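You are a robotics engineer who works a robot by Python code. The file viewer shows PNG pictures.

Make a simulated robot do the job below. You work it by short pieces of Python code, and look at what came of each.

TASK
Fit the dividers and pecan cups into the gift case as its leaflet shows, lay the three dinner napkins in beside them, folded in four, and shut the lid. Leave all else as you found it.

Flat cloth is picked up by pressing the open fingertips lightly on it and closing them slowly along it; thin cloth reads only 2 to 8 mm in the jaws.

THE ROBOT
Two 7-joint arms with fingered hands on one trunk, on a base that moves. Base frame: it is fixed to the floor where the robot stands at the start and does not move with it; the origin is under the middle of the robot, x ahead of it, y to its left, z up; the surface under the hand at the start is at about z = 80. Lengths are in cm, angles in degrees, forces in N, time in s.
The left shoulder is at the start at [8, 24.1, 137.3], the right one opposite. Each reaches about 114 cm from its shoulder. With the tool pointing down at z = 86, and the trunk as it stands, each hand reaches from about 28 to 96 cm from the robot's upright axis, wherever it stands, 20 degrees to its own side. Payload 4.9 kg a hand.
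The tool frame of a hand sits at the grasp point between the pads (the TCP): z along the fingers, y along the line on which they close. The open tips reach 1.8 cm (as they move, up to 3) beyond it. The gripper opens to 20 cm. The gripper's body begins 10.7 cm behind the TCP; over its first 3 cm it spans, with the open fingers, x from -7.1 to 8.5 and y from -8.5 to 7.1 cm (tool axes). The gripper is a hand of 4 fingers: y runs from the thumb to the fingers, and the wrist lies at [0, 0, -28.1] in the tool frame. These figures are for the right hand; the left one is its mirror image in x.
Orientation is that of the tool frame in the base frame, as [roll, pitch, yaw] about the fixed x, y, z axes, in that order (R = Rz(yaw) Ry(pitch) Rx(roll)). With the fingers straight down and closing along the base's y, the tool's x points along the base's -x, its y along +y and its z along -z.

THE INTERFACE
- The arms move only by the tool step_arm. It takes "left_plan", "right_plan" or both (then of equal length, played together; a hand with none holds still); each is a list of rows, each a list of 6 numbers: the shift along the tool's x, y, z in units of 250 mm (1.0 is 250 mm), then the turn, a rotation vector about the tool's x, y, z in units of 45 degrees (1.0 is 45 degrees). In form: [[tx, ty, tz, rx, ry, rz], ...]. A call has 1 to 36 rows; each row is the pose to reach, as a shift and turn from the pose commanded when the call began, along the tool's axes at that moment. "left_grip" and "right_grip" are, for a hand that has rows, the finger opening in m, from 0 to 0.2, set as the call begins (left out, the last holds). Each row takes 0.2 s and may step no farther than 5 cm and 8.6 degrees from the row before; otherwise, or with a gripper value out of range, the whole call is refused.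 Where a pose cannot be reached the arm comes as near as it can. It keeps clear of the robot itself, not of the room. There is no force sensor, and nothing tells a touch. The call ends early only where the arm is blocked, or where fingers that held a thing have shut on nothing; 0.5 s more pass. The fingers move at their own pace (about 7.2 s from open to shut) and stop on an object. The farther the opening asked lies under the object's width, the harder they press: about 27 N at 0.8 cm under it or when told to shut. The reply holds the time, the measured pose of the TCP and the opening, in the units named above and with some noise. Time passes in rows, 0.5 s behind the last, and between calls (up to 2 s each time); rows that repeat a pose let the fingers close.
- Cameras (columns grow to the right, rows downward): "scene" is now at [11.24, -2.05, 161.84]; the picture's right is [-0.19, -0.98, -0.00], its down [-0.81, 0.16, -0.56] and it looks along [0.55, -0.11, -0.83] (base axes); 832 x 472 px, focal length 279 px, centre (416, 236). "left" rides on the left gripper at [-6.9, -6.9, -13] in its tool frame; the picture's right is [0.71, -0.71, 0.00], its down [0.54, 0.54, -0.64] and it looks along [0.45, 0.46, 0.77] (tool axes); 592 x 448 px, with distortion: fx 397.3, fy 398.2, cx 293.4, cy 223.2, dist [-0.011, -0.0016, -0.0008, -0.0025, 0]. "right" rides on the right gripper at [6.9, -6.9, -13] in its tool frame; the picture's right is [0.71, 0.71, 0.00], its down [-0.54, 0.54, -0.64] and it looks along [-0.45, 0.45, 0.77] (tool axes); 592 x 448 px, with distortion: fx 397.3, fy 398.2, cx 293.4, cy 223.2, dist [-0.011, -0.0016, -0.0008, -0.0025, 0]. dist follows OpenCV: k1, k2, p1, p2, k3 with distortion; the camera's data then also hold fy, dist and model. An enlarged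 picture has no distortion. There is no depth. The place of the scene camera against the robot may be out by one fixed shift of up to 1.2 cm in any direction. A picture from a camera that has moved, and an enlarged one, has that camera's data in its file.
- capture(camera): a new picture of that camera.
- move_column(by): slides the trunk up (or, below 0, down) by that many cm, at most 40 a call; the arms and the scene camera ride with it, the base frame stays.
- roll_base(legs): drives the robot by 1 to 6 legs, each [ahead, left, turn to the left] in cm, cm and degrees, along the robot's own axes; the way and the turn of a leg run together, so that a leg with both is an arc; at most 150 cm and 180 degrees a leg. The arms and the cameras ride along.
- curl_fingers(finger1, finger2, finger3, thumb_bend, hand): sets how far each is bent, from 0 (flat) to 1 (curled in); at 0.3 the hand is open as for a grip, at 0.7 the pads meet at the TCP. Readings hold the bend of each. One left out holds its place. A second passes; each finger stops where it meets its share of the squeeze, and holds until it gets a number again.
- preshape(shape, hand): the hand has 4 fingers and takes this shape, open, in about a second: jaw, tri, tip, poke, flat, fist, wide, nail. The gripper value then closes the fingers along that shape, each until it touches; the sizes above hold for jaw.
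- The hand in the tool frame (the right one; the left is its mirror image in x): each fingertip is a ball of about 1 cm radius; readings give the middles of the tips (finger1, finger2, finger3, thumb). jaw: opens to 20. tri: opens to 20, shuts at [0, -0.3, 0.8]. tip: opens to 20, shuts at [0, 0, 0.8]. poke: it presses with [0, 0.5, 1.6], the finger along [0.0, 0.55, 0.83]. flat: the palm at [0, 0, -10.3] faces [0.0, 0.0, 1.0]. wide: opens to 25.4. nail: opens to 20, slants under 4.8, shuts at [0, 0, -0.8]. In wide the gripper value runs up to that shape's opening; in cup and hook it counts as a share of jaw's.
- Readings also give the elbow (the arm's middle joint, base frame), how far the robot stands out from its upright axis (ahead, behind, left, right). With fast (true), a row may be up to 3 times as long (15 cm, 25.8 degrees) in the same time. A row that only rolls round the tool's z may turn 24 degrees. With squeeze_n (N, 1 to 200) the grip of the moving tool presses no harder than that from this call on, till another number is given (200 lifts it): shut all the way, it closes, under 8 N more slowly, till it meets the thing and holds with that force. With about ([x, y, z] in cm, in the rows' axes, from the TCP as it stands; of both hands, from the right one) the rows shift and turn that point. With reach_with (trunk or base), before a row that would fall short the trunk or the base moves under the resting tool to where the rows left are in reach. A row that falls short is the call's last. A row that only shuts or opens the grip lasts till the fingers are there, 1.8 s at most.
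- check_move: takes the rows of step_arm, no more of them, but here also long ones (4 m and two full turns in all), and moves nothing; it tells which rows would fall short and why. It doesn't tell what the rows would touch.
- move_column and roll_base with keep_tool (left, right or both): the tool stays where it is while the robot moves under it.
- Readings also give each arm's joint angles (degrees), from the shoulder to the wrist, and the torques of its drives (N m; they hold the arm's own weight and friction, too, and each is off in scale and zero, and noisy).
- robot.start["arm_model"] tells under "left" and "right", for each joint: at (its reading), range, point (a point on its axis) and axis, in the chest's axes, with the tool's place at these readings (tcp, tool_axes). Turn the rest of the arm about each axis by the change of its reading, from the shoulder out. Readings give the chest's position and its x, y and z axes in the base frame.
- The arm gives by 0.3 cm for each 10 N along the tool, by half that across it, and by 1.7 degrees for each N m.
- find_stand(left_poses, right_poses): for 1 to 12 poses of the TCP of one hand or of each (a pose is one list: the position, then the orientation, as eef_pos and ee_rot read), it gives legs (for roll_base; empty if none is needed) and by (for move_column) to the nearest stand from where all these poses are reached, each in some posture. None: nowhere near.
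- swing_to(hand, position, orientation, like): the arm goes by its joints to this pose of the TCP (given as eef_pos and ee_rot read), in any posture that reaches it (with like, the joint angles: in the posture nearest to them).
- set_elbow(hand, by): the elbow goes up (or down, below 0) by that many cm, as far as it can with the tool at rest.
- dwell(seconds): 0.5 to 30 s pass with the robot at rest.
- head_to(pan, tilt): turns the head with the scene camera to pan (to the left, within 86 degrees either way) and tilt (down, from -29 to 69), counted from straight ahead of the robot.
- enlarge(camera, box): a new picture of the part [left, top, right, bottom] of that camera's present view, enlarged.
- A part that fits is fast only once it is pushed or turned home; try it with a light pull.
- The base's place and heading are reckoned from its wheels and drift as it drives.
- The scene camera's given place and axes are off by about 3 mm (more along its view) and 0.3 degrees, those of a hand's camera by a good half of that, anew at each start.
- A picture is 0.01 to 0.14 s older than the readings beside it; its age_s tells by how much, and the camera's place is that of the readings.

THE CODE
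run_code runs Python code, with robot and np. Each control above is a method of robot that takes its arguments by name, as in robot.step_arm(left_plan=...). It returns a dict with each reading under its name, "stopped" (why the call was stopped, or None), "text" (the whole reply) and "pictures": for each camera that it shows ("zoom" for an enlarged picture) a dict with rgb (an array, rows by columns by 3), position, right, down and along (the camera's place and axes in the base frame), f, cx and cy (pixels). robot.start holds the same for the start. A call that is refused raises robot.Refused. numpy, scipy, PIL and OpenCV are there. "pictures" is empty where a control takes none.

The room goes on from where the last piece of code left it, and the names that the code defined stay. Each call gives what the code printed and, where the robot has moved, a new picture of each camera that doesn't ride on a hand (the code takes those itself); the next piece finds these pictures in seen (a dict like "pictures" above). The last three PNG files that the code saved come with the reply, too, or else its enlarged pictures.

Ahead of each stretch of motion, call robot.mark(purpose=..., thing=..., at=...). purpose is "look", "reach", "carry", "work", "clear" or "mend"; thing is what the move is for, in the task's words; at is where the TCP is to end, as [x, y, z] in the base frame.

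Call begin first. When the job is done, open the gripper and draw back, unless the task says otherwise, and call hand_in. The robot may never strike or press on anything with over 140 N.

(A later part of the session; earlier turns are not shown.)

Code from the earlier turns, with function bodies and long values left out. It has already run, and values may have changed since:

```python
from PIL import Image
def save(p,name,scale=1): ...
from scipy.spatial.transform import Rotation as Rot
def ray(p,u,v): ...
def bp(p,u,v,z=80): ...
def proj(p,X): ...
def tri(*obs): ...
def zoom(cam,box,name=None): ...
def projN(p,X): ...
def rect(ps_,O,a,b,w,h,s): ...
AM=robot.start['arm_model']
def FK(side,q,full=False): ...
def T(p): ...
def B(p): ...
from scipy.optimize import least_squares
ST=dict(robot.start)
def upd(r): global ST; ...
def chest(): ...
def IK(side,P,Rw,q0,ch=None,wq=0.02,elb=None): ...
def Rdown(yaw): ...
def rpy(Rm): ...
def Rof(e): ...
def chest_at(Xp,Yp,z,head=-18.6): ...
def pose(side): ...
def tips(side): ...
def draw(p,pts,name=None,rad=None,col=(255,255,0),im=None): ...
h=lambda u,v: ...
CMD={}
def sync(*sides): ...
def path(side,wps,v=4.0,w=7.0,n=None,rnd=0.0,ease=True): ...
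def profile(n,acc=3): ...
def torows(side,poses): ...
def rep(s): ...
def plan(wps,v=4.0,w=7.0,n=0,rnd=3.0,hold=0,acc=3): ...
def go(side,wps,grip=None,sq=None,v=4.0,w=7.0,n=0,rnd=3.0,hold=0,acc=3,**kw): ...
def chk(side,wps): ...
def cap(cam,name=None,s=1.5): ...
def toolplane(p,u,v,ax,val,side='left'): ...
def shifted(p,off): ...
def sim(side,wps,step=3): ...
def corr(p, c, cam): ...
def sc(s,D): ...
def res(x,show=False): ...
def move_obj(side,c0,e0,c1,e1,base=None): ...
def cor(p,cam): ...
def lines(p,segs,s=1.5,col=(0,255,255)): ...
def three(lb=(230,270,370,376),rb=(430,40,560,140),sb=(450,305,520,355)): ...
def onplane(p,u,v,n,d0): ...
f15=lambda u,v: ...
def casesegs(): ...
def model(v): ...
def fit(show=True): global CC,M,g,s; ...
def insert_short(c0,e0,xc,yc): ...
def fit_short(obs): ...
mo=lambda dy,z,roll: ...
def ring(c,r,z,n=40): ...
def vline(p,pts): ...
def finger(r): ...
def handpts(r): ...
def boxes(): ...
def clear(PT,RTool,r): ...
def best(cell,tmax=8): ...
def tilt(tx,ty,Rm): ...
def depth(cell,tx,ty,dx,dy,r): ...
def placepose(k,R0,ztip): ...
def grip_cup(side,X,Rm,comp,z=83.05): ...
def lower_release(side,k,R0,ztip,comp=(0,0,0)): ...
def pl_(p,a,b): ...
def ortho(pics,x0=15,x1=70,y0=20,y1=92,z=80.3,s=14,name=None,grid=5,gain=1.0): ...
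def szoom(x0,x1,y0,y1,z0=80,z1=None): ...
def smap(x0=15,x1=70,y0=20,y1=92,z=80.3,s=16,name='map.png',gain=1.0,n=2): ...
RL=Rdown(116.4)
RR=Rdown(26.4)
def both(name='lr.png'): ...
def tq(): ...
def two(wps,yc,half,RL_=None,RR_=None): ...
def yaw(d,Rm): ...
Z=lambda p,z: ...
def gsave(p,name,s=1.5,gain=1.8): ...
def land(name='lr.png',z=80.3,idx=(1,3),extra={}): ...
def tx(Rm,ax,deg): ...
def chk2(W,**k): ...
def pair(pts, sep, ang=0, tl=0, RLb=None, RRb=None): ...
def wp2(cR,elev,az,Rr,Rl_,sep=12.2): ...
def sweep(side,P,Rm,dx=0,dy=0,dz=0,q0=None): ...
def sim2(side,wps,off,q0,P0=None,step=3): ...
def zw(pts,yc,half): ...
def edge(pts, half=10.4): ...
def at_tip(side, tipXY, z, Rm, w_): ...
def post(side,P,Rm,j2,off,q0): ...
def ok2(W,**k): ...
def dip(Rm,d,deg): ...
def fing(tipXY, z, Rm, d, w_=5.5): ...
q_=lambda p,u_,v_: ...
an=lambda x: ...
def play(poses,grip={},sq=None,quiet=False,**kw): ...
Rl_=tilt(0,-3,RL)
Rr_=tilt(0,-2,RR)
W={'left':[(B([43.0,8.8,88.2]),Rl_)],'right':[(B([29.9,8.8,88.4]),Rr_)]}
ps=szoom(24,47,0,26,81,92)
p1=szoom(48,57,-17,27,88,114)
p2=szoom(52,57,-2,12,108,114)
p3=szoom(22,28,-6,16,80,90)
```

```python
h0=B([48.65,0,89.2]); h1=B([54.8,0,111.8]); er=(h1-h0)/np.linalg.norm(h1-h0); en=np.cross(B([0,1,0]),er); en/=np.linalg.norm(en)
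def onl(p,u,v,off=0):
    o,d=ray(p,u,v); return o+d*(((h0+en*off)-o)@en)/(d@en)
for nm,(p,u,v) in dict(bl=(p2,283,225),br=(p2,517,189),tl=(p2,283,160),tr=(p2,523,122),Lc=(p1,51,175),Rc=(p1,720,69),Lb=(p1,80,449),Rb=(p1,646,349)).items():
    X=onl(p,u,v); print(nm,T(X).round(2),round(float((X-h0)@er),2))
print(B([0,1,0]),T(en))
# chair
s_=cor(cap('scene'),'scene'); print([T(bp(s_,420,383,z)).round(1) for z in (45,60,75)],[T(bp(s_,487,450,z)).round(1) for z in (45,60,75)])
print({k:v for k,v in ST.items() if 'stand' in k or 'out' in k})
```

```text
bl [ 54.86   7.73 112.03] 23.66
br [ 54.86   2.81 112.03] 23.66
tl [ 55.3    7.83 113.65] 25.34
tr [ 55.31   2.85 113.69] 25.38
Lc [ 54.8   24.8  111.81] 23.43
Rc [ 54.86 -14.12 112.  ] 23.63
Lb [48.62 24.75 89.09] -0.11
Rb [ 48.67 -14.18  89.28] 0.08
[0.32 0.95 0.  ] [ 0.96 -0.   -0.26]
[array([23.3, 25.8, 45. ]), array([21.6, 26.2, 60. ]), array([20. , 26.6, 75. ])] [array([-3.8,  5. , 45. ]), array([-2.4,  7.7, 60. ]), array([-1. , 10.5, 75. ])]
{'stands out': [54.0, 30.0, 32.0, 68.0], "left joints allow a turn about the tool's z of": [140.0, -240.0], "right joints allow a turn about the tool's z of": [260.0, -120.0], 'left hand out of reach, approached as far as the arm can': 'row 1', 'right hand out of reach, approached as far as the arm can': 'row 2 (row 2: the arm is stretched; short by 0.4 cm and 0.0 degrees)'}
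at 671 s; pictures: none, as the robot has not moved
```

```python
H=np.array([48.55,88.85]); YT=4.95
def lidpose(th,p,rN,gap=0.0,w_=3.0):
    t=np.radians(th); pr_=np.radians(p); d=(1+w_/2)/np.sqrt(2)
    e_r=np.array([-np.cos(t),np.sin(t)]); e_n=np.array([np.sin(t),np.cos(t)])
    b=np.array([-np.sin(pr_),np.cos(pr_)]); n=np.array([np.cos(pr_),np.sin(pr_)])
    N=H+rN*e_r-(1+gap)*e_n; C=N+d*n+0.8*b
    return (B([C[0],YT,C[1]]),tilt(0,-p,RR))
def arc(th):
    return lidpose(th,np.interp(th,[0,105],[60,12]),np.interp(th,[0,18,50,105],[25.15,25.15,23.6,22.6]))
P0=lidpose(105,12,22.6,0.2); Pabove=lidpose(105,12,29.5,0.2)
Wr=[(B([30.2,8.4,94]),Rr_),(B([34,6.5,106]),tilt(0,-5,RR)),(B([46,5,118.5]),tilt(0,-12,RR)),Pabove]
Wl=[(B([43.0,9.5,94]),Rl_),(B([43,20,100]),RL),(B([42,50,104]),RL)]
print(T(P0[0]),T(Pabove[0]),T(arc(0)[0]))
sim('right',Wr+[P0]+[arc(t) for t in range(100,-1,-10)],3)
sim('left',Wl,3)
ok2({'left':Wl,'right':Wr},v=3.5,rnd=2)
allp=[CMD['right']]
pp=plan({'right':Wr+[P0]+[arc(t) for t in range(100,-1,-10)]},rnd=0.5)['right']; ii=np.linspace(0,len(pp)-1,36).astype(int)
print(robot.check_move(right_plan=torows('right',[pp[i] for i in ii]))['text'][:600])
pp=plan({'left':Wl,'right':Wr},v=3.5,rnd=2)
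for a,b in zip(pp['left'],pp['right']): print(T(a[0]).round(1),T(b[0]).round(1))
```

```text
[ 54.8    4.95 112.14] [ 56.59   4.95 118.81] [23.59  4.95 89.78]
0 [29.94  8.75 89.04] [  64.   70. -146.  129.   33.  -67.  -46.] 0.0 elb [ 25.56 -27.91 136.2 ]
3 [31.46  7.78 97.87] [  65.   77. -139.  139.   39.  -71.  -46.] 0.0 elb [ 26.16 -30.18 142.2 ]
6 [ 36.21   6.25 108.15] [  67.   88. -126.  145.   51.  -72.  -48.] 0.0 elb [ 26.46 -31.92 150.84]
9 [ 44.27   5.25 116.38] [  67.   96. -113.  143.   64.  -70.  -53.] 0.0 elb [ 26.79 -31.85 157.95]
12 [ 54.31   4.96 118.19] [  62.   97. -108.  129.   72.  -68.  -63.] 0.0 elb [ 30.11 -29.73 159.06]
15 [ 51.47   4.95 112.87] [  64.   91. -115.  134.   57.  -67.  -56.] 0.0 elb [ 28.68 -30.86 154.37]
18 [ 40.21   4.95 111.4 ] [  65.   93. -135.  147.   23.  -67.  -33.] 3.52 elb [ 26.92 -31.88 154.4 ]
21 [ 30.48   4.95 105.23] [ 107.   67. -147.  147.    1.  -64.  -72.] 7.58 elb [ -3.83 -31.43 134.38]
24 [24.54  4.95 95.5 ] [ 107.   68. -147.  143.    5.  -59.  -74.] 17.55 elb [ -3.94 -31.78 135.08]
27 [23.59  4.95 89.78] [ 107.   65. -147.  134.    6.  -50.  -77.] 21.92 elb [ -3.63 -30.72 133.01]
0 [43.   8.9 88.8] [ -5.  54. -99.  81.  52. -78. -42.] 0.0 elb [ 40.04  48.78 128.18]
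3 [43.   12.62 95.61] [   3.   57. -100.   94.   55.  -84.  -40.] 0.0 elb [ 42.12  53.58 130.3 ]
6 [ 42.91  22.48 100.2 ] [  18.   60. -103.  108.   58.  -88.  -41.] 0.0 elb [ 42.31  63.81 131.93]
9 [ 42.55  33.46 101.8 ] [  34.   64. -110.  120.   58.  -87.  -44.] 0.0 elb [ 39.48  74.64 133.96]
12 [ 42.18  44.49 103.27] [  49.   69. -115.  127.   59.  -84.  -51.] 0.0 elb [ 34.11  84.71 137.59]
15 [ 42.  50. 104.] [  57.   73. -117.  130.   60.  -82.  -56.] 0.0 elb [ 30.51  89.09 139.91]
every row is in reach
right hand would fall short: row 7, 8, 9, 10, 11, 12, 13, 14, 15, 16, 17, 18, 19, 20, 21, 22, 23, 24, 25, 26, 27, 28, 29, 30, 31, 32, 33, 34, 35, 36 (row 7: the arm would meet the other arm; short by 3.9 cm and 1.0 degrees; another posture of the arm reaches the last pose; with reach_with the robot looks for a place from which the rows are in reach)
right fingertips at the last pose, as now bent (base frame): [[23.0, -4.7, 87.6], [24.3, -0.8, 87.6], [26.3, -1.4, 91.1], [25.0, -5.3, 91.1]]
[43.   8.9 88.8] [29.9  8.8 88.9]
[43.   9.1 90.5] [30.   8.6 90.6]
[43.   9.8 93.1] [30.3  8.4 93.3]
[43.  12.  95.3] [31.   8.  96.5]
[43.  14.9 97.1] [32.   7.5 99.6]
[43.  17.9 98.8] [ 33.    7.  102.7]
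[ 43.  21. 100.] [ 34.2   6.6 105.7]
[ 42.9  24.4 100.6] [ 36.2   6.2 108.3]
[ 42.7  27.8 101. ] [ 38.5   5.9 110.7]
[ 42.6  31.2 101.5] [ 40.7   5.7 113. ]
[ 42.5  34.6 102. ] [ 43.    5.4 115.4]
[ 42.4  38.1 102.4] [ 45.4   5.1 117.5]
[ 42.3  41.5 102.9] [ 48.4   5.  118.5]
[ 42.2  44.9 103.3] [ 51.6   5.  118.7]
[ 42.1  47.7 103.7] [ 54.4   5.  118.7]
[ 42.   49.4 103.9] [ 56.    5.  118.8]
[ 42.  50. 104.] [ 56.6   5.  118.8]
at 671 s; pictures: scene
```

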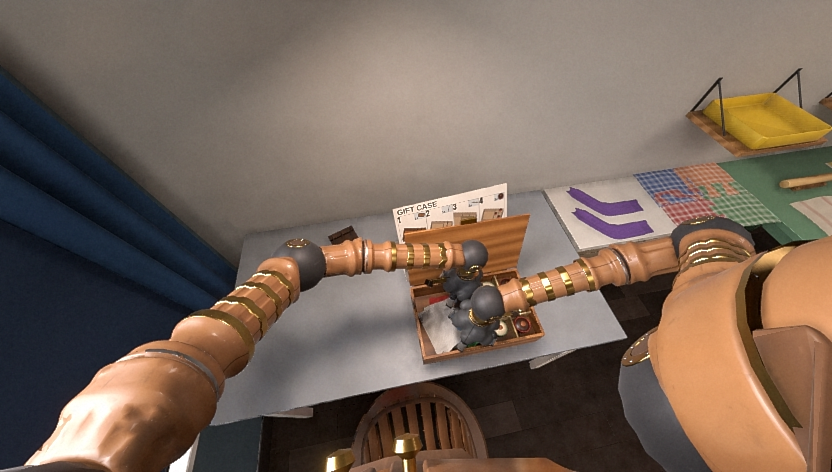

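```python
c0,Cx0=chest()
Wr1=[(B([30.2,8.4,94]),Rr_),(B([34,6.0,104]),tilt(0,-5,RR))]
q0=np.array(ST['right_joint angles'],float)
for off in ([-15,0,8],[-20,0,5],[-24,0,0]):
    print(off)
    Ps=(Wr1[-1][0]+B(off),Wr1[-1][1])
    ch=chest(); q=q0.copy()
    for P,Rm in plan({'right':Wr1})['right']: q,e,pts=IK('right',P,Rm,q)
    sim2('right',[(B([40,5,117]),tilt(0,-12,RR)),Pabove,P0]+[arc(t) for t in range(100,-1,-10)],off,q,P0=Ps,step=4)
print(robot.find_stand(right_poses=[list(p[0])+list(rpy(p[1])) for p in (Pabove,arc(70),arc(35),arc(0))])['text'][:500])
```

```text
[-15, 0, 8]
0 [ 19.6   6.  112.1] [  67.   85. -132.  143.   46.  -71.  -48.] 0.0 elb [ 11. -32. 156.]
4 [ 32.2   5.4 115.1] [  62.   89. -122.  132.   57.  -66.  -55.] 0.0 elb [ 15. -30. 160.]
8 [ 47.5   5.  117.8] [  54.   90. -114.  113.   68.  -63.  -69.] 0.0 elb [ 20. -26. 161.]
12 [ 54.2   5.  113.7] [  48.   86. -114.   99.   70.  -60.  -76.] 0.0 elb [ 23. -23. 158.]
16 [ 40.1   4.9 111.4] [  66.   78. -125.  128.   27.  -65.  -52.] 0.0 elb [ 11. -30. 151.]
20 [ 27.9   5.  102.3] [  99.   56. -147.  129.  -13.  -59.  -64.] 2.92 elb [-13. -28. 135.]
24 [23.7  5.  90.4] [ 107.   48. -147.  108.  -16.  -34.  -70.] 12.65 elb [-16. -23. 130.]
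25 [23.6  4.9 89.8] [ 107.   47. -147.  107.  -18.  -32.  -69.] 12.97 elb [-16. -23. 130.]
[-20, 0, 5]
0 [ 14.6   6.  109.2] [  67.   85. -132.  143.   46.  -71.  -48.] 0.0 elb [  6. -32. 153.]
4 [ 27.2   5.5 113.1] [  62.   89. -120.  132.   59.  -66.  -56.] 0.0 elb [ 10. -30. 158.]
8 [ 42.4   5.  117.2] [  55.   92. -112.  114.   71.  -64.  -69.] 0.0 elb [ 15. -27. 160.]
12 [ 55.4   5.  116.7] [  45.   89. -109.   91.   79.  -63.  -84.] 0.0 elb [ 20. -21. 158.]
16 [ 44.4   4.9 112.5] [  58.   84. -116.  116.   48.  -61.  -61.] 0.0 elb [ 13. -28. 154.]
20 [ 30.7   4.9 105.4] [  76.   69. -138.  131.   -3.  -67.  -46.] 0.0 elb [ -2. -31. 141.]
24 [23.9  4.9 92.4] [ 102.   49. -147.  115.  -23.  -44.  -61.] 7.39 elb [-19. -24. 128.]
26 [23.6  5.  89.8] [ 105.   47. -147.  109.  -27.  -37.  -61.] 8.83 elb [-20. -22. 127.]
[-24, 0, 0]
0 [ 10.6   6.  104.3] [  67.   85. -132.  143.   46.  -71.  -48.] 0.0 elb [  2. -32. 148.]
4 [ 22.4   5.6 109.4] [  62.   91. -119.  134.   61.  -67.  -56.] 0.0 elb [  6. -30. 153.]
8 [ 36.6   5.1 115.5] [  56.   94. -110.  118.   74.  -66.  -68.] 0.0 elb [ 10. -27. 157.]
12 [ 51.6   5.  118.2] [  46.   93. -105.   93.   83.  -67.  -85.] 0.0 elb [ 16. -21. 156.]
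16 [ 51.2   5.  112.9] [  47.   89. -109.   95.   73.  -61.  -80.] 0.0 elb [ 15. -22. 153.]
20 [ 36.5   4.9 109.7] [  65.   81. -118.  128.   31.  -65.  -53.] 0.0 elb [  4. -30. 146.]
24 [25.9  4.9 99. ] [  80.   65. -145.  129.  -20.  -65.  -41.] 0.0 elb [ -9. -31. 133.]
28 [23.6  5.  89.8] [  99.   49. -147.  114.  -32.  -46.  -53.] 4.95 elb [-21. -24. 123.]
legs: [[-7.5, 7.5, 0.0]]
by: 0.0
at 671 s; pictures: scene
```

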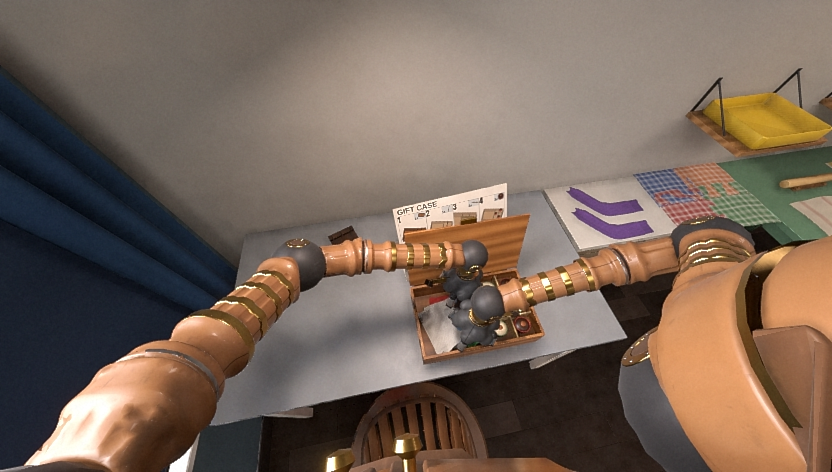

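```python
rg=np.array(AM['right']['range']); print(rg)
def fam(side,P,Rm,off,j3s,q0):
    ch0=c0+B(off); Pl=Cx0.T@(P-ch0); Rl=Cx0.T@Rm; out=[]; q=np.array(q0,float); rg=np.array(AM[side]['range'])
    for j3 in j3s:
        def f(x):
            p,A,pts=FK(side,x,True)
            return np.concatenate([p-Pl,30*Rot.from_matrix(Rl.T@A).as_rotvec(),[0.1*(x[2]-j3)]])
        s=least_squares(f,np.clip(q,rg[:,0]+1,rg[:,1]-1),bounds=(rg[:,0],rg[:,1]),max_nfev=60); q=s.x
        out.append((j3,np.linalg.norm(s.fun[:6]),q.copy(),T(Cx0@FK(side,q,True)[2][3]+ch0)))
    return out
for off in ([0,0,10],[-12,0,5],[-20,0,0]):
    print('off',off)
    for th in (105,70,35,0):
        o=fam('right',*arc(th),off,[-130,-110,-90,-70,-50,-30],[62,85,-125,130,50,-68,-55])
        for j3,e,q,el in o:
            if e<0.1 and abs(q[2]-j3)<3: print('  th',th,q.round(0),el.round(0))
```

```text
[[-107.  107.]
 [ -66.  124.]
 [-147.  147.]
 [   2.  147.]
 [-164.  164.]
 [-115.  115.]
 [-172.  172.]]
off [0, 0, 10]
  th 105 [  51.   93. -130.  119.   56.  -51.  -52.] [ 36. -25. 165.]
  th 105 [  68.   64. -110.  119.   47.  -80.  -77.] [ 24. -28. 144.]
  th 105 [  77.   26.  -90.  119.   24. -105. -110.] [ 14. -11. 125.]
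  th 105 [  68.   10.  -70.  119.    9. -110. -128.] [ 12.   1. 121.]
  th 105 [  51.    6.  -50.  119.    5. -111. -133.] [ 12.   4. 121.]
  th 105 [  32.    4.  -30.  119.    3. -111. -135.] [ 12.   5. 121.]
off [-12, 0, 5]
  th 105 [  41.  102. -130.  104.   79.  -43.  -67.] [ 29. -19. 167.]
  th 105 [  52.   82. -110.  104.   67.  -66.  -76.] [ 24. -25. 153.]
  th 105 [ 57.  58. -90. 104.  50. -89. -90.] [ 18. -22. 137.]
  th 105 [  52.   39.  -70.  104.   34. -103. -106.] [ 14. -13. 126.]
  th 105 [  41.   28.  -50.  104.   21. -109. -118.] [ 13.  -6. 122.]
  th 105 [  27.   23.  -30.  104.   12. -111. -127.] [ 13.   0. 120.]
  th 70 [  60.   91. -130.  133.   29.  -61.  -38.] [ 19. -29. 158.]
  th 70 [  95.   34. -111.  133.   19.  -92. -102.] [ -5. -17. 122.]
  th 70 [  60.  -11.  -50.  133.   -3.  -99. -148.] [ -7.  14. 116.]
  th 70 [  37.   -8.  -30.  133.   -0.  -99. -143.] [ -7.  10. 115.]
off [-20, 0, 0]
  th 105 [  36.  105. -130.   92.   96.  -43.  -82.] [ 23. -15. 164.]
  th 105 [  45.   90. -110.   92.   80.  -62.  -83.] [ 20. -21. 154.]
  th 105 [ 48.  71. -90.  92.  63. -82. -90.] [ 17. -21. 141.]
  th 105 [  45.   54.  -70.   92.   46.  -97. -101.] [ 14. -16. 130.]
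  th 105 [  36.   42.  -50.   92.   30. -106. -113.] [ 13.  -9. 124.]
  th 105 [  24.   36.  -30.   92.   17. -110. -123.] [ 13.  -2. 121.]
  th 70 [  50.  106. -130.  126.   41.  -48.  -34.] [ 16. -24. 164.]
  th 70 [  66.   78. -110.  126.   41.  -71.  -64.] [  7. -30. 144.]
  th 70 [ 73.  39. -90. 126.  27. -95. -98.] [ -3. -18. 120.]
  th 70 [  66.   18.  -70.  126.   13. -103. -120.] [ -5.  -5. 113.]
  th 70 [  50.   11.  -50.  126.    7. -105. -129.] [ -5.   1. 112.]
  th 70 [  32.    8.  -30.  126.    5. -105. -133.] [ -5.   4. 111.]
at 671 s; pictures: none, as the robot has not moved
```

```python
YE=24.4
def sidepose(th,phi,yin,gap=0.0,w_=3.6,r=21.0,dz=0):
    t=np.radians(th); f_=np.radians(phi); d=(1+w_/2)/np.sqrt(2)
    e_r=np.array([-np.cos(t),0,np.sin(t)]); e_n=np.array([np.sin(t),0,np.cos(t)]); Y=np.array([0,1.,0])
    zt=-Y*np.cos(f_)-e_n*np.sin(f_); n=e_n*np.cos(f_)-Y*np.sin(f_)
    N=np.array([H[0],yin,H[1]+dz])+r*e_r-(1+gap)*e_n; C=N+d*n-0.8*zt
    cam=-e_r; oth=np.cross(zt,cam)          # camera lies along (-1,-1,0)/sqrt2 in the left tool frame
    xt=(-cam+oth)/np.sqrt(2); yt=np.cross(zt,xt)
    assert abs(((-xt-yt)/np.sqrt(2))@cam-1)<1e-6
    return (B(C),np.column_stack([B(xt),B(yt),B(zt)]))
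def sarc(th):
    return sidepose(th,np.interp(th,[6,105],[40,-5]),np.interp(th,[6,20,105],[YE-0.8,YE-1.2,YE-1.8]))
Pg=sidepose(105,-5,YE-1.8,0.6); Ppre=sidepose(105,-5,YE+5.5,0.6)
Rmid=Rot.from_matrix(RL); Rh=(Rot.from_rotvec((Rot.from_matrix(Pg[1])*Rmid.inv()).as_rotvec()*0.55)*Rmid).as_matrix()
Wl=[(B([43.0,9.5,94]),Rl_),(B([43,17,100]),RL),(B([45,30,106.5]),Rh),Ppre]
Wr=[(B([30.2,8.4,94]),Rr_),(B([31,0,100]),RR),(B([36,-29,104]),yaw(-25,RR))]
print(T(Pg[0]),T(Ppre[0]),T(sarc(6)[0]),np.degrees((Rot.from_matrix(Pg[1])*Rmid.inv()).magnitude()))
sim('left',Wl+[Pg]+[sarc(t) for t in list(range(100,9,-10))+[6]],3)
sim('right',Wr,3)
ok2({'left':Wl,'right':Wr},v=3.5,rnd=2)
```

```text
[ 54.28  23.57 109.06] [ 54.28  30.87 109.06] [27.77 22.94 92.07] 90.43523000246992
0 [43.    8.9  88.83] [ -5.  54. -99.  81.  52. -78. -42.] 0.0 elb [ 40.05  48.79 128.19]
3 [43.   12.63 96.38] [  3.  58. -99.  94.  55. -85. -40.] 0.0 elb [ 42.31  53.67 130.58]
6 [ 43.42  19.74 101.36] [  22.   58. -102.  110.   57.  -81.  -43.] 0.0 elb [ 40.67  66.13 130.3 ]
9 [ 44.25  25.1  104.05] [  46.   54. -107.  119.   60.  -65.  -55.] 0.0 elb [ 31.85  78.76 127.75]
12 [ 45.65  29.72 106.52] [  66.   51. -112.  118.   78.  -51.  -78.] 0.0 elb [ 21.44  85.02 125.48]
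15 [ 50.07  30.47 107.9 ] [  75.   39. -108.  106.  101.  -53. -105.] 0.0 elb [ 15.29  80.9  119.42]
18 [ 53.99  29.   108.98] [  74.   27. -100.   93.  116.  -59. -121.] 0.0 elb [ 13.75  73.16 114.65]
21 [ 51.66  23.53 109.54] [  69.   24.  -99.   93.  114.  -59. -129.] 0.0 elb [ 14.56  70.63 113.82]
24 [ 45.06  23.33 109.46] [  75.   25. -106.   98.  112.  -65. -146.] 0.0 elb [ 12.76  71.71 113.84]
27 [ 38.7   23.15 107.29] [  80.   28. -115.  103.  106.  -66. -161.] 0.0 elb [ 11.64  74.14 114.66]
30 [ 33.33  22.97 103.18] [  84.   31. -124.  109.   94.  -64. -172.] 0.0 elb [ 10.02  76.1  115.37]
33 [29.54 22.81 97.53] [  57.   55. -135.  115.   90.  -25. -172.] 0.22 elb [ 25.72  83.76 127.04]
36 [27.86 22.93 92.44] [  64.   49. -140.  116.   56.  -30. -160.] 0.0 elb [ 20.42  82.86 122.95]
37 [27.77 22.94 92.07] [  65.   48. -141.  116.   54.  -31. -160.] 0.0 elb [ 19.91  82.75 122.61]
0 [29.93  8.73 89.02] [  64.   70. -146.  129.   33.  -67.  -46.] 0.0 elb [ 25.54 -27.92 136.2 ]
3 [30.51  5.14 96.19] [  67.   79. -142.  137.   40.  -67.  -48.] 0.0 elb [ 24.72 -31.31 143.37]
6 [ 31.84  -4.85 100.64] [  76.   93. -140.  137.   50.  -56.  -58.] 0.0 elb [ 19.12 -35.27 153.89]
9 [ 33.76 -15.99 102.21] [  83.  101. -139.  129.   63.  -46.  -68.] 0.0 elb [ 13.75 -36.35 160.38]
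12 [ 35.57 -26.52 103.66] [  87.  105. -138.  119.   79.  -41.  -82.] 0.0 elb [ 10.58 -36.39 163.33]
14 [ 36. -29. 104.] [  88.  105. -138.  116.   83.  -41.  -85.] 0.0 elb [  9.97 -36.43 163.51]
every row is in reach
at 671 s; pictures: scene
```

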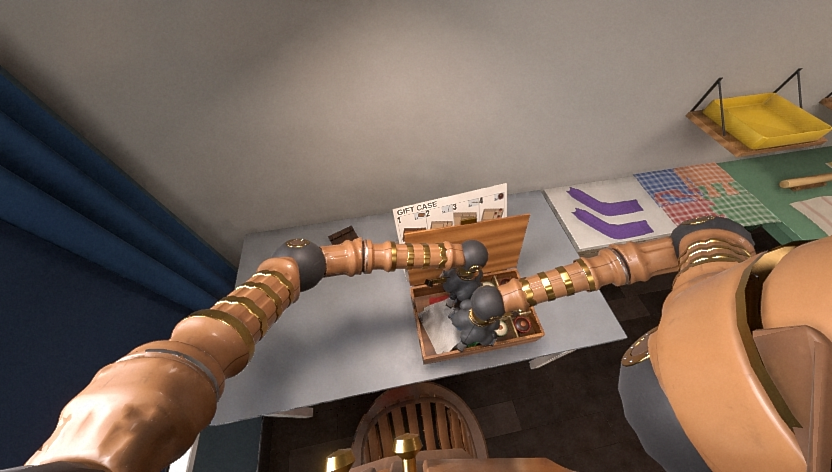

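```python
def sidepose(th,phi,yin,gap=0.0,w_=3.6,r=21.0,dz=0):
    t=np.radians(th); f_=np.radians(phi); d=(1+w_/2)/np.sqrt(2)
    e_r=np.array([-np.cos(t),0,np.sin(t)]); e_n=np.array([np.sin(t),0,np.cos(t)]); Y=np.array([0,1.,0])
    zt=-Y*np.cos(f_)-e_n*np.sin(f_); n=e_n*np.cos(f_)-Y*np.sin(f_)
    N=np.array([H[0],yin,H[1]+dz])+r*e_r-(1+gap)*e_n; C=N+d*n-0.8*zt
    cam=-n; oth=np.cross(zt,cam)
    xt=(-cam+oth)/np.sqrt(2); yt=np.cross(zt,xt)
    assert abs(((-xt-yt)/np.sqrt(2))@cam-1)<1e-6
    return (B(C),np.column_stack([B(xt),B(yt),B(zt)]))
Pg=sidepose(105,-5,YE-1.8,0.6); Ppre=sidepose(105,-5,YE+5.5,0.6)
Rh=(Rot.from_rotvec((Rot.from_matrix(Pg[1])*Rmid.inv()).as_rotvec()*0.55)*Rmid).as_matrix()
Wl=[(B([43.0,9.5,94]),Rl_),(B([42.5,20,101]),RL),(B([45,33,106.5]),Rh),Ppre]
Wr=[(B([30.2,8.4,94]),Rr_),(B([31,0,100]),RR),(B([35,-27,103]),yaw(-20,RR))]
sim('left',Wl+[Pg]+[sarc(t) for t in list(range(100,9,-10))+[6]],4)
pp=plan({'left':Wl,'right':Wr},v=3.5,rnd=2)
hp,hr=handpts(3.0); hp=np.vstack([hp,[[-6.9,-6.9,-13]]]); hr=np.append(hr,2.2)
def liddist(P,Rm,th=105):
    t=np.radians(th); e_r=np.array([-np.cos(t),0,np.sin(t)]); e_n=np.array([np.sin(t),0,np.cos(t)])
    X=np.array([T(P+Rm@q) for q in hp])-np.array([H[0],0,H[1]])
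    a=X@e_r; b=X@e_n; y=X[:,1]
    d=np.sqrt(np.maximum(0,np.maximum(-a,a-23.9))**2+np.maximum(0,np.maximum(-b,b-0.7))**2+np.maximum(0,np.maximum(-14.5-y,y-YE))**2)
    return (d-hr).min()
print(len(pp['left']),[round(liddist(*p),1) for p in pp['left']])
if ok2({'left':Wl,'right':Wr},v=3.5,rnd=2) and min(liddist(*p) for p in pp['left'][4:])>1.2:
    robot.mark(purpose='reach',thing='lid',at=[float(v) for v in Pg[0]])
    play({s:pp[s][:] for s in pp},{'left':3.6,'right':3.9})
    L_=cor(cap('left'),'left'); Image.fromarray(L_['rgb']).resize((888,672)).save('l.png')
    ps=szoom(22,50,-16,26,81,90); Image.fromarray(np.clip(ps['rgb']*1.2,0,255).astype(np.uint8)).save('z.png')
    smap(22,52,-4,28,82.5,22,'m.png',1.2)
```

```text
0 [43.    8.9  88.84] [ -5.  54. -99.  81.  52. -78. -42.] 0.0 elb [ 40.05  48.8  128.19]
4 [42.69 16.17 98.44] [   8.   59. -101.  101.   56.  -87.  -39.] 0.0 elb [ 42.67  57.4  131.13]
8 [ 43.19  23.57 102.51] [ 28.  56. -98. 108.  67. -85. -41.] 0.0 elb [ 38.76  69.28 129.16]
12 [ 44.15  28.58 104.63] [ 46.  48. -96. 107.  81. -81. -43.] 0.0 elb [ 30.33  76.61 124.7 ]
16 [ 45.61  32.7  106.61] [ 61.  40. -95. 103.  94. -80. -43.] 0.0 elb [ 21.67  78.74 120.44]
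20 [ 49.87  31.88 107.84] [ 67.  31. -92.  96. 103. -76. -38.] 0.0 elb [ 17.08  75.14 116.49]
24 [ 53.93  29.83 108.96] [ 77.  20. -95.  93. 108. -67. -28.] 0.0 elb [ 11.87  69.2  112.78]
28 [ 50.08  23.46 109.7 ] [ 74.  17. -96.  94. 106. -68. -41.] 0.0 elb [ 12.1   66.71 112.09]
32 [ 41.12  23.22 108.39] [  83.   22. -111.  101.  104.  -72.  -64.] 0.0 elb [ 10.14  70.09 112.81]
36 [ 33.49  22.97 103.35] [  87.   29. -125.  109.   93.  -67.  -81.] 0.0 elb [  8.98  74.84 114.62]
40 [28.72 22.83 95.46] [  88.   35. -138.  115.   70.  -54.  -89.] 0.0 elb [  8.09  78.37 116.41]
43 [27.77 22.94 92.07] [  89.   36. -144.  116.   57.  -48.  -89.] 0.0 elb [  7.36  78.8  116.61]
28 [np.float64(1.6), np.float64(2.0), np.float64(2.7), np.float64(3.4), np.float64(3.9), np.float64(4.4), np.float64(4.7), np.float64(3.8), np.float64(2.9), np.float64(2.3), np.float64(2.2), np.float64(1.7), np.float64(2.5), np.float64(3.9), np.float64(5.2), np.float64(6.5), np.float64(7.5), np.float64(7.9), np.float64(7.5), np.float64(6.8), np.float64(6.0), np.float64(5.4), np.float64(5.0), np.float64(4.8), np.float64(4.8), np.float64(4.9), np.float64(4.8), np.float64(4.8)]
every row is in reach
left T [ 54.34  30.87 108.92] err [ 0.07 -0.   -0.14] rot [0.26 0.01 0.19] w 3.57 elb [ 11.72  69.89 113.  ] q [78.0, 20.7, -95.2, 92.9, 108.7, -67.8, -28.7] t 677.4
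right T [ 35.16 -27.02 102.9 ] err [ 0.16 -0.02 -0.1 ] rot [0.09 0.04 0.1 ] w 3.93 elb [  8.27 -37.1  161.4 ] q [90.3, 102.0, -135.9, 118.6, 77.3, -44.1, -86.0] t 677.4
at 677 s; pictures: scene, l.png, z.png, m.png
```

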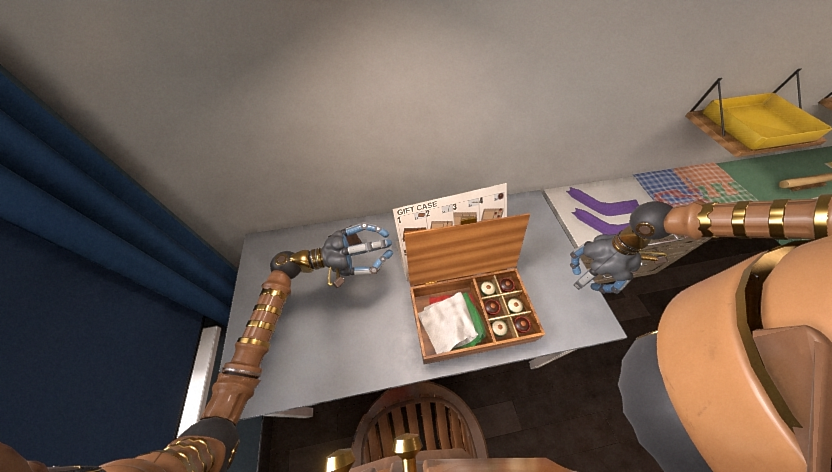

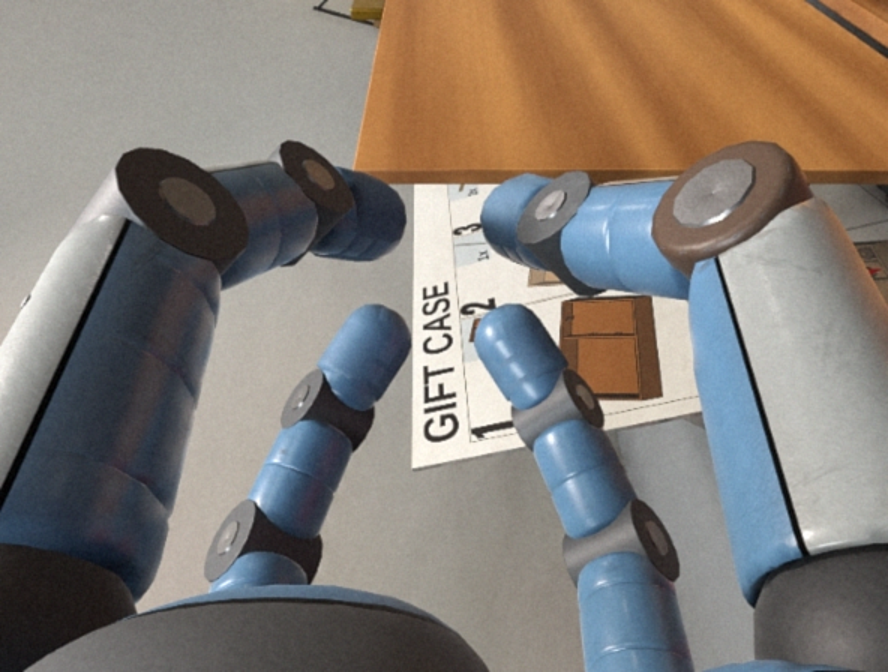

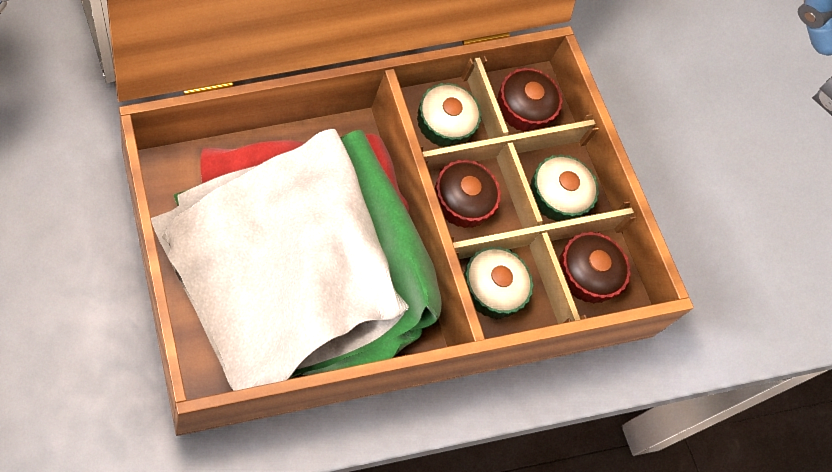

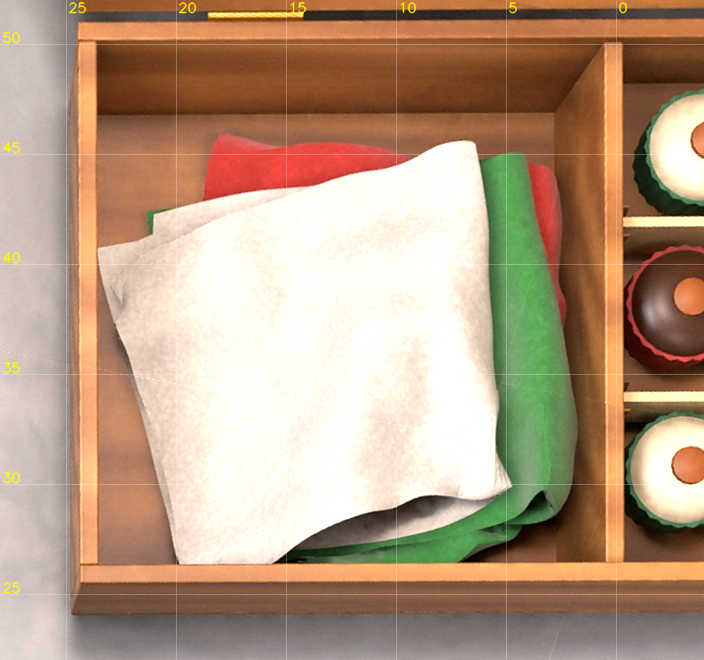

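```python
zl=cor(zoom('left',[200,70,330,170],'a.png'),'left')
zs=szoom(52,57,20,33,106,114); Image.fromarray(zs['rgb']).save('b.png')
for uv in [(354,169),(600,169),(880,169)]:
    print(T(onl(L_,*f15(*uv))).round(2))
print(np.round([T(t) for t in tips('left')],2))
```

```text
[ 54.86  24.52 112.01]
[ 52.65  24.59 103.89]
[50.11 24.62 94.55]
[[ 53.01  29.87 111.31]
 [ 56.83  30.17 110.28]
 [ 55.81  30.28 106.51]
 [ 51.99  29.91 107.49]]
at 677 s; pictures: a.png, b.png
```

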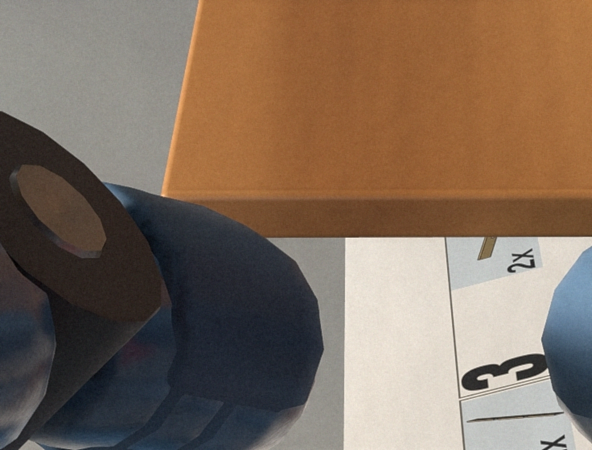

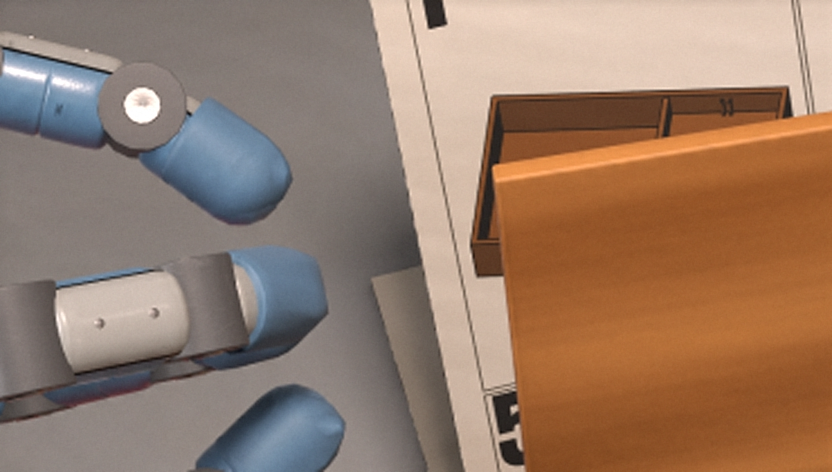

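```python
YE=24.55
Pg=sidepose(105,-5,YE-1.9,0.6)
def sarc(th):
    return sidepose(th,np.interp(th,[6,105],[40,-5]),np.interp(th,[6,20,105],[YE-0.8,YE-1.2,YE-1.9]))
Wa=[sarc(t) for t in list(range(100,14,-5))+[12]]
if ok2({'left':[Pg]+Wa+[sarc(6)]},v=1.5,rnd=0.3):
    go('left',[Pg],v=1.6,acc=2)
    robot.mark(purpose='work',thing='lid',at=[float(v) for v in sarc(6)[0]])
    go('left',Wa,v=1.4,w=5,rnd=0.5,acc=5)
    L_=cor(cap('left'),'left'); Image.fromarray(L_['rgb']).resize((888,672)).save('l.png')
    ps=szoom(22,50,-16,36,81,96); Image.fromarray(np.clip(ps['rgb']*1.2,0,255).astype(np.uint8)).save('z.png')
    print(np.round([T(t) for t in tips('left')],2))
```

```text
every row is in reach
left T [ 54.33  23.56 108.96] err [ 0.06 -0.06 -0.1 ] rot [ 0.32 -0.08  0.  ] w 3.57 elb [ 13.12  66.98 112.5 ] q [69.5, 18.1, -92.8, 92.9, 105.5, -61.8, -27.4] t 679.0
left T [28.26 23.   94.13] err [ 0.03 -0.01 -0.12] rot [-0.03  0.23  0.15] w 3.69 elb [  9.23  79.81 117.6 ] q [84.8, 37.4, -140.0, 115.8, 66.6, -48.6, -88.3] t 685.5
[[25.9  23.56 92.52]
 [26.56 21.11 95.57]
 [30.4  21.2  94.79]
 [29.76 23.59 91.7 ]]
at 685 s; pictures: scene, l.png, z.png
```

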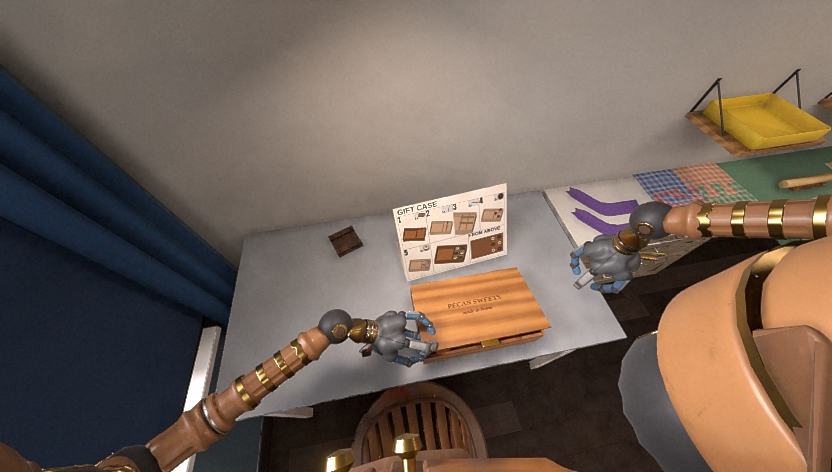

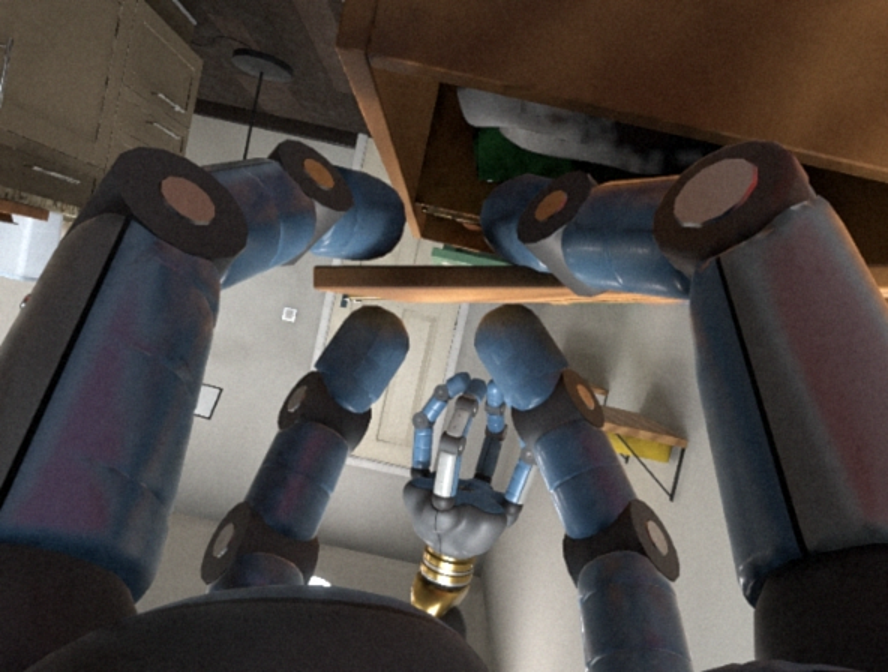

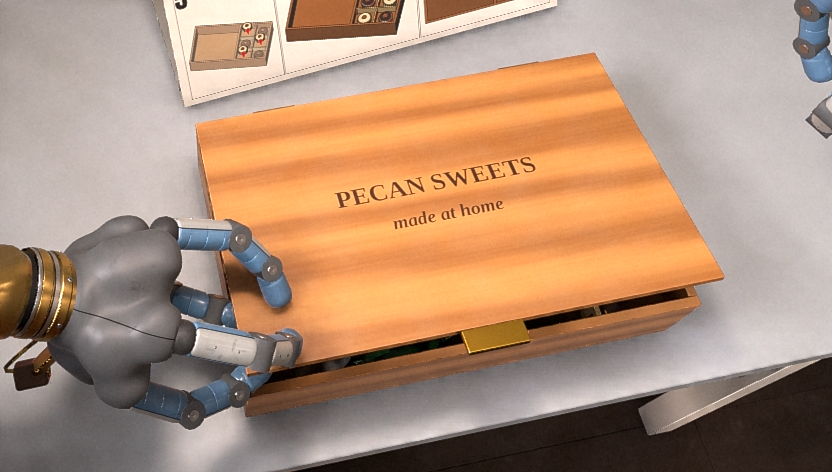

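```python
We=[sidepose(6.8,40,YE-0.6),sidepose(6.5,40,YE+0.1),sidepose(6.0,40,YE+0.55),sidepose(4.9,40,YE+0.9),sidepose(3.5,40,YE+1.2),sidepose(2.0,40,YE+1.5)]
if ok2({'left':We},v=0.35,rnd=0.1):
    go('left',We,v=0.33,w=2,rnd=0.1,acc=2)
    L_=cor(cap('left'),'left'); Image.fromarray(L_['rgb']).resize((888,672)).save('l.png')
    ps=szoom(22,50,-16,36,81,96); Image.fromarray(np.clip(ps['rgb']*1.2,0,255).astype(np.uint8)).save('z.png')
    pl_f=szoom(55,74,-17,27,80,106); Image.fromarray(pl_f['rgb']).save('a.png')
    print(np.round([T(t) for t in tips('left')],2))
```

```text
every row is in reach
left T [27.6  25.4  90.55] err [ 0.    0.01 -0.06] rot [-0.06 -0.07  0.16] w 3.66 elb [  9.25  82.56 119.5 ] q [84.3, 42.0, -146.1, 116.1, 56.4, -38.3, -88.6] t 689.3
[[25.56 26.05 88.57]
 [25.67 23.46 91.58]
 [29.58 23.54 91.5 ]
 [29.52 26.08 88.46]]
at 689 s; pictures: scene, l.png, z.png, a.png
```

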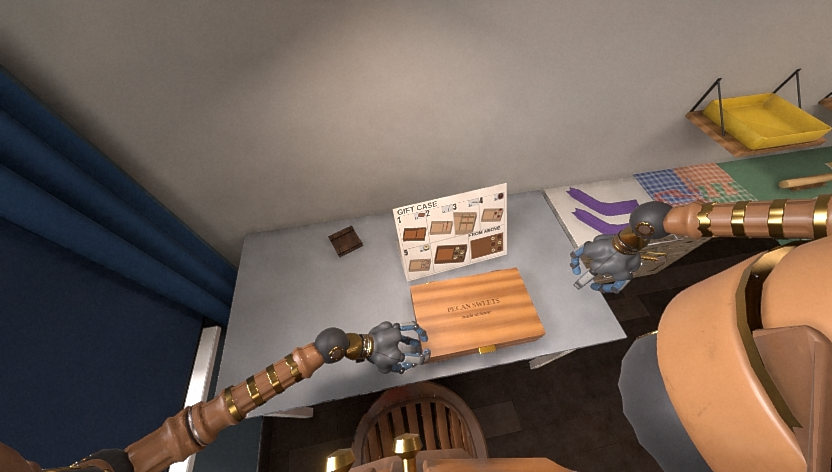

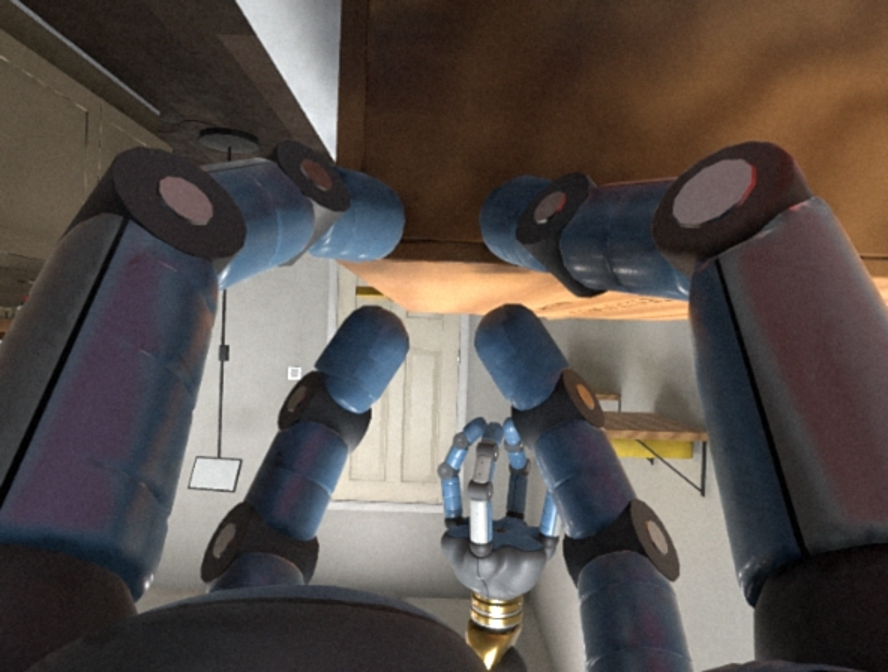

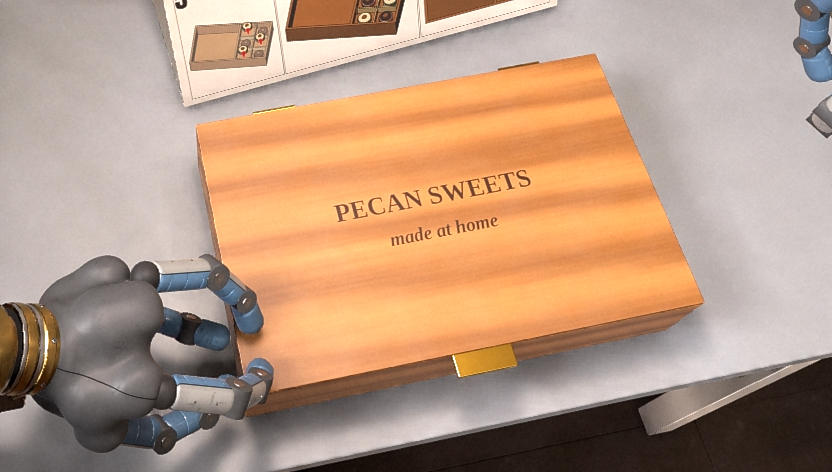

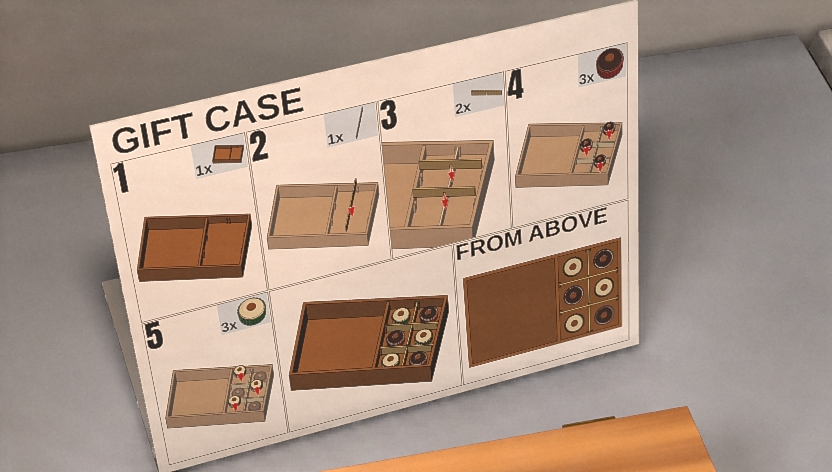

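```python
zl=zoom('left',[200,120,400,220],'a.png')
Pn,Rn=CMD['left']; Pr,Rr2=CMD['right']
W={'left':[(Pn+B([0.5,6,1.5]),Rn),(B([32,42,101]),Rn)],'right':[(B([34,-30,106]),Rr2)]}
robot.mark(purpose='clear',thing='lid',at=[float(v) for v in B([32,42,101])])
if ok2(W,v=2.0):
    play(plan(W,v=2.0,rnd=2),{'left':10,'right':10})
ps=szoom(22,50,-16,36,81,96); Image.fromarray(np.clip(ps['rgb']*1.2,0,255).astype(np.uint8)).save('z.png')
L_=cor(cap('left'),'left'); Image.fromarray(L_['rgb']).resize((888,672)).save('l.png')
```

```text
every row is in reach
left T [ 32.    41.99 100.9 ] err [-0.   -0.01 -0.1 ] rot [-0.13 -0.02  0.2 ] w 10.08 elb [  8.33  94.39 133.  ] q [88.1, 64.4, -136.3, 126.4, 85.0, -39.2, -104.5] t 692.7
right T [ 34.16 -30.   105.94] err [ 0.16 -0.   -0.06] rot [0.09 0.04 0.2 ] w 9.87 elb [  6.21 -36.63 164.3 ] q [93.2, 105.6, -134.4, 118.0, 83.4, -43.7, -93.3] t 692.7
at 693 s; pictures: scene, a.png, z.png, l.png
```

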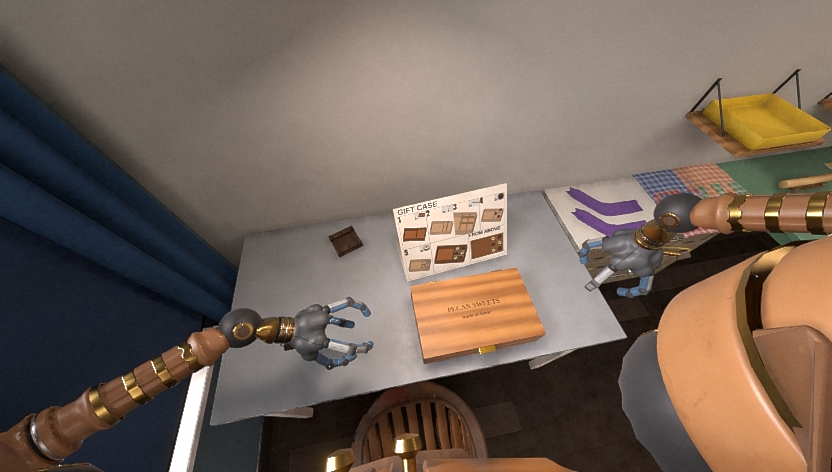

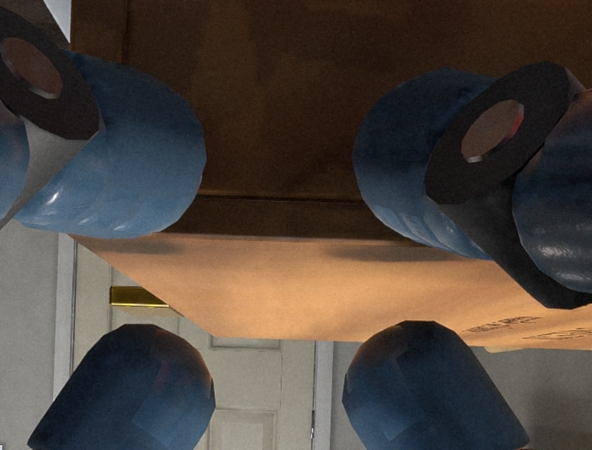

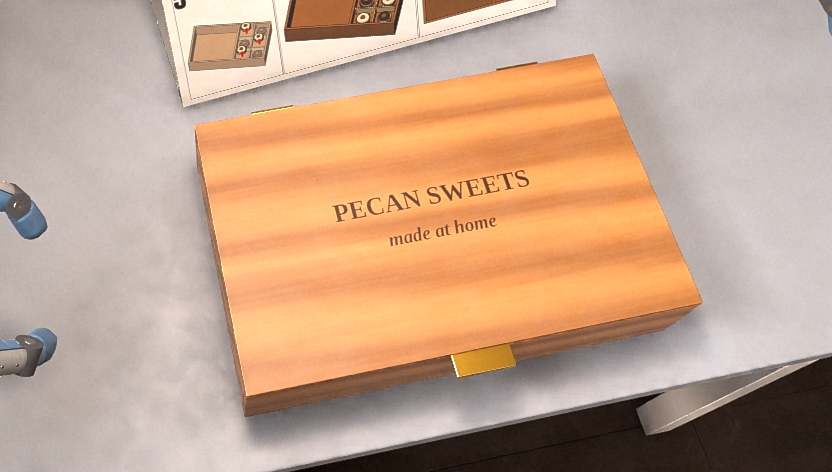

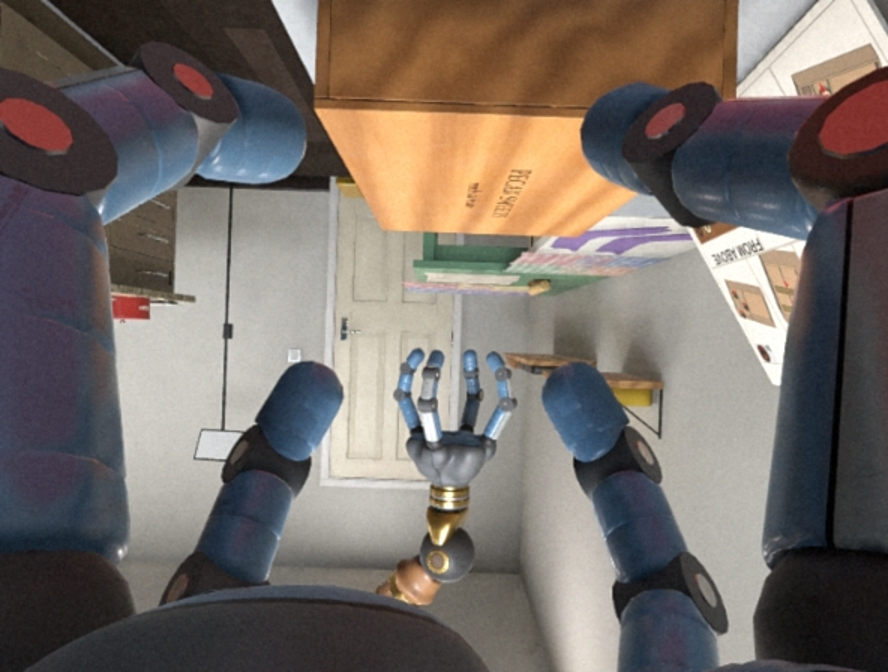

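Request:
hand_in()

```text
Handed in.
```

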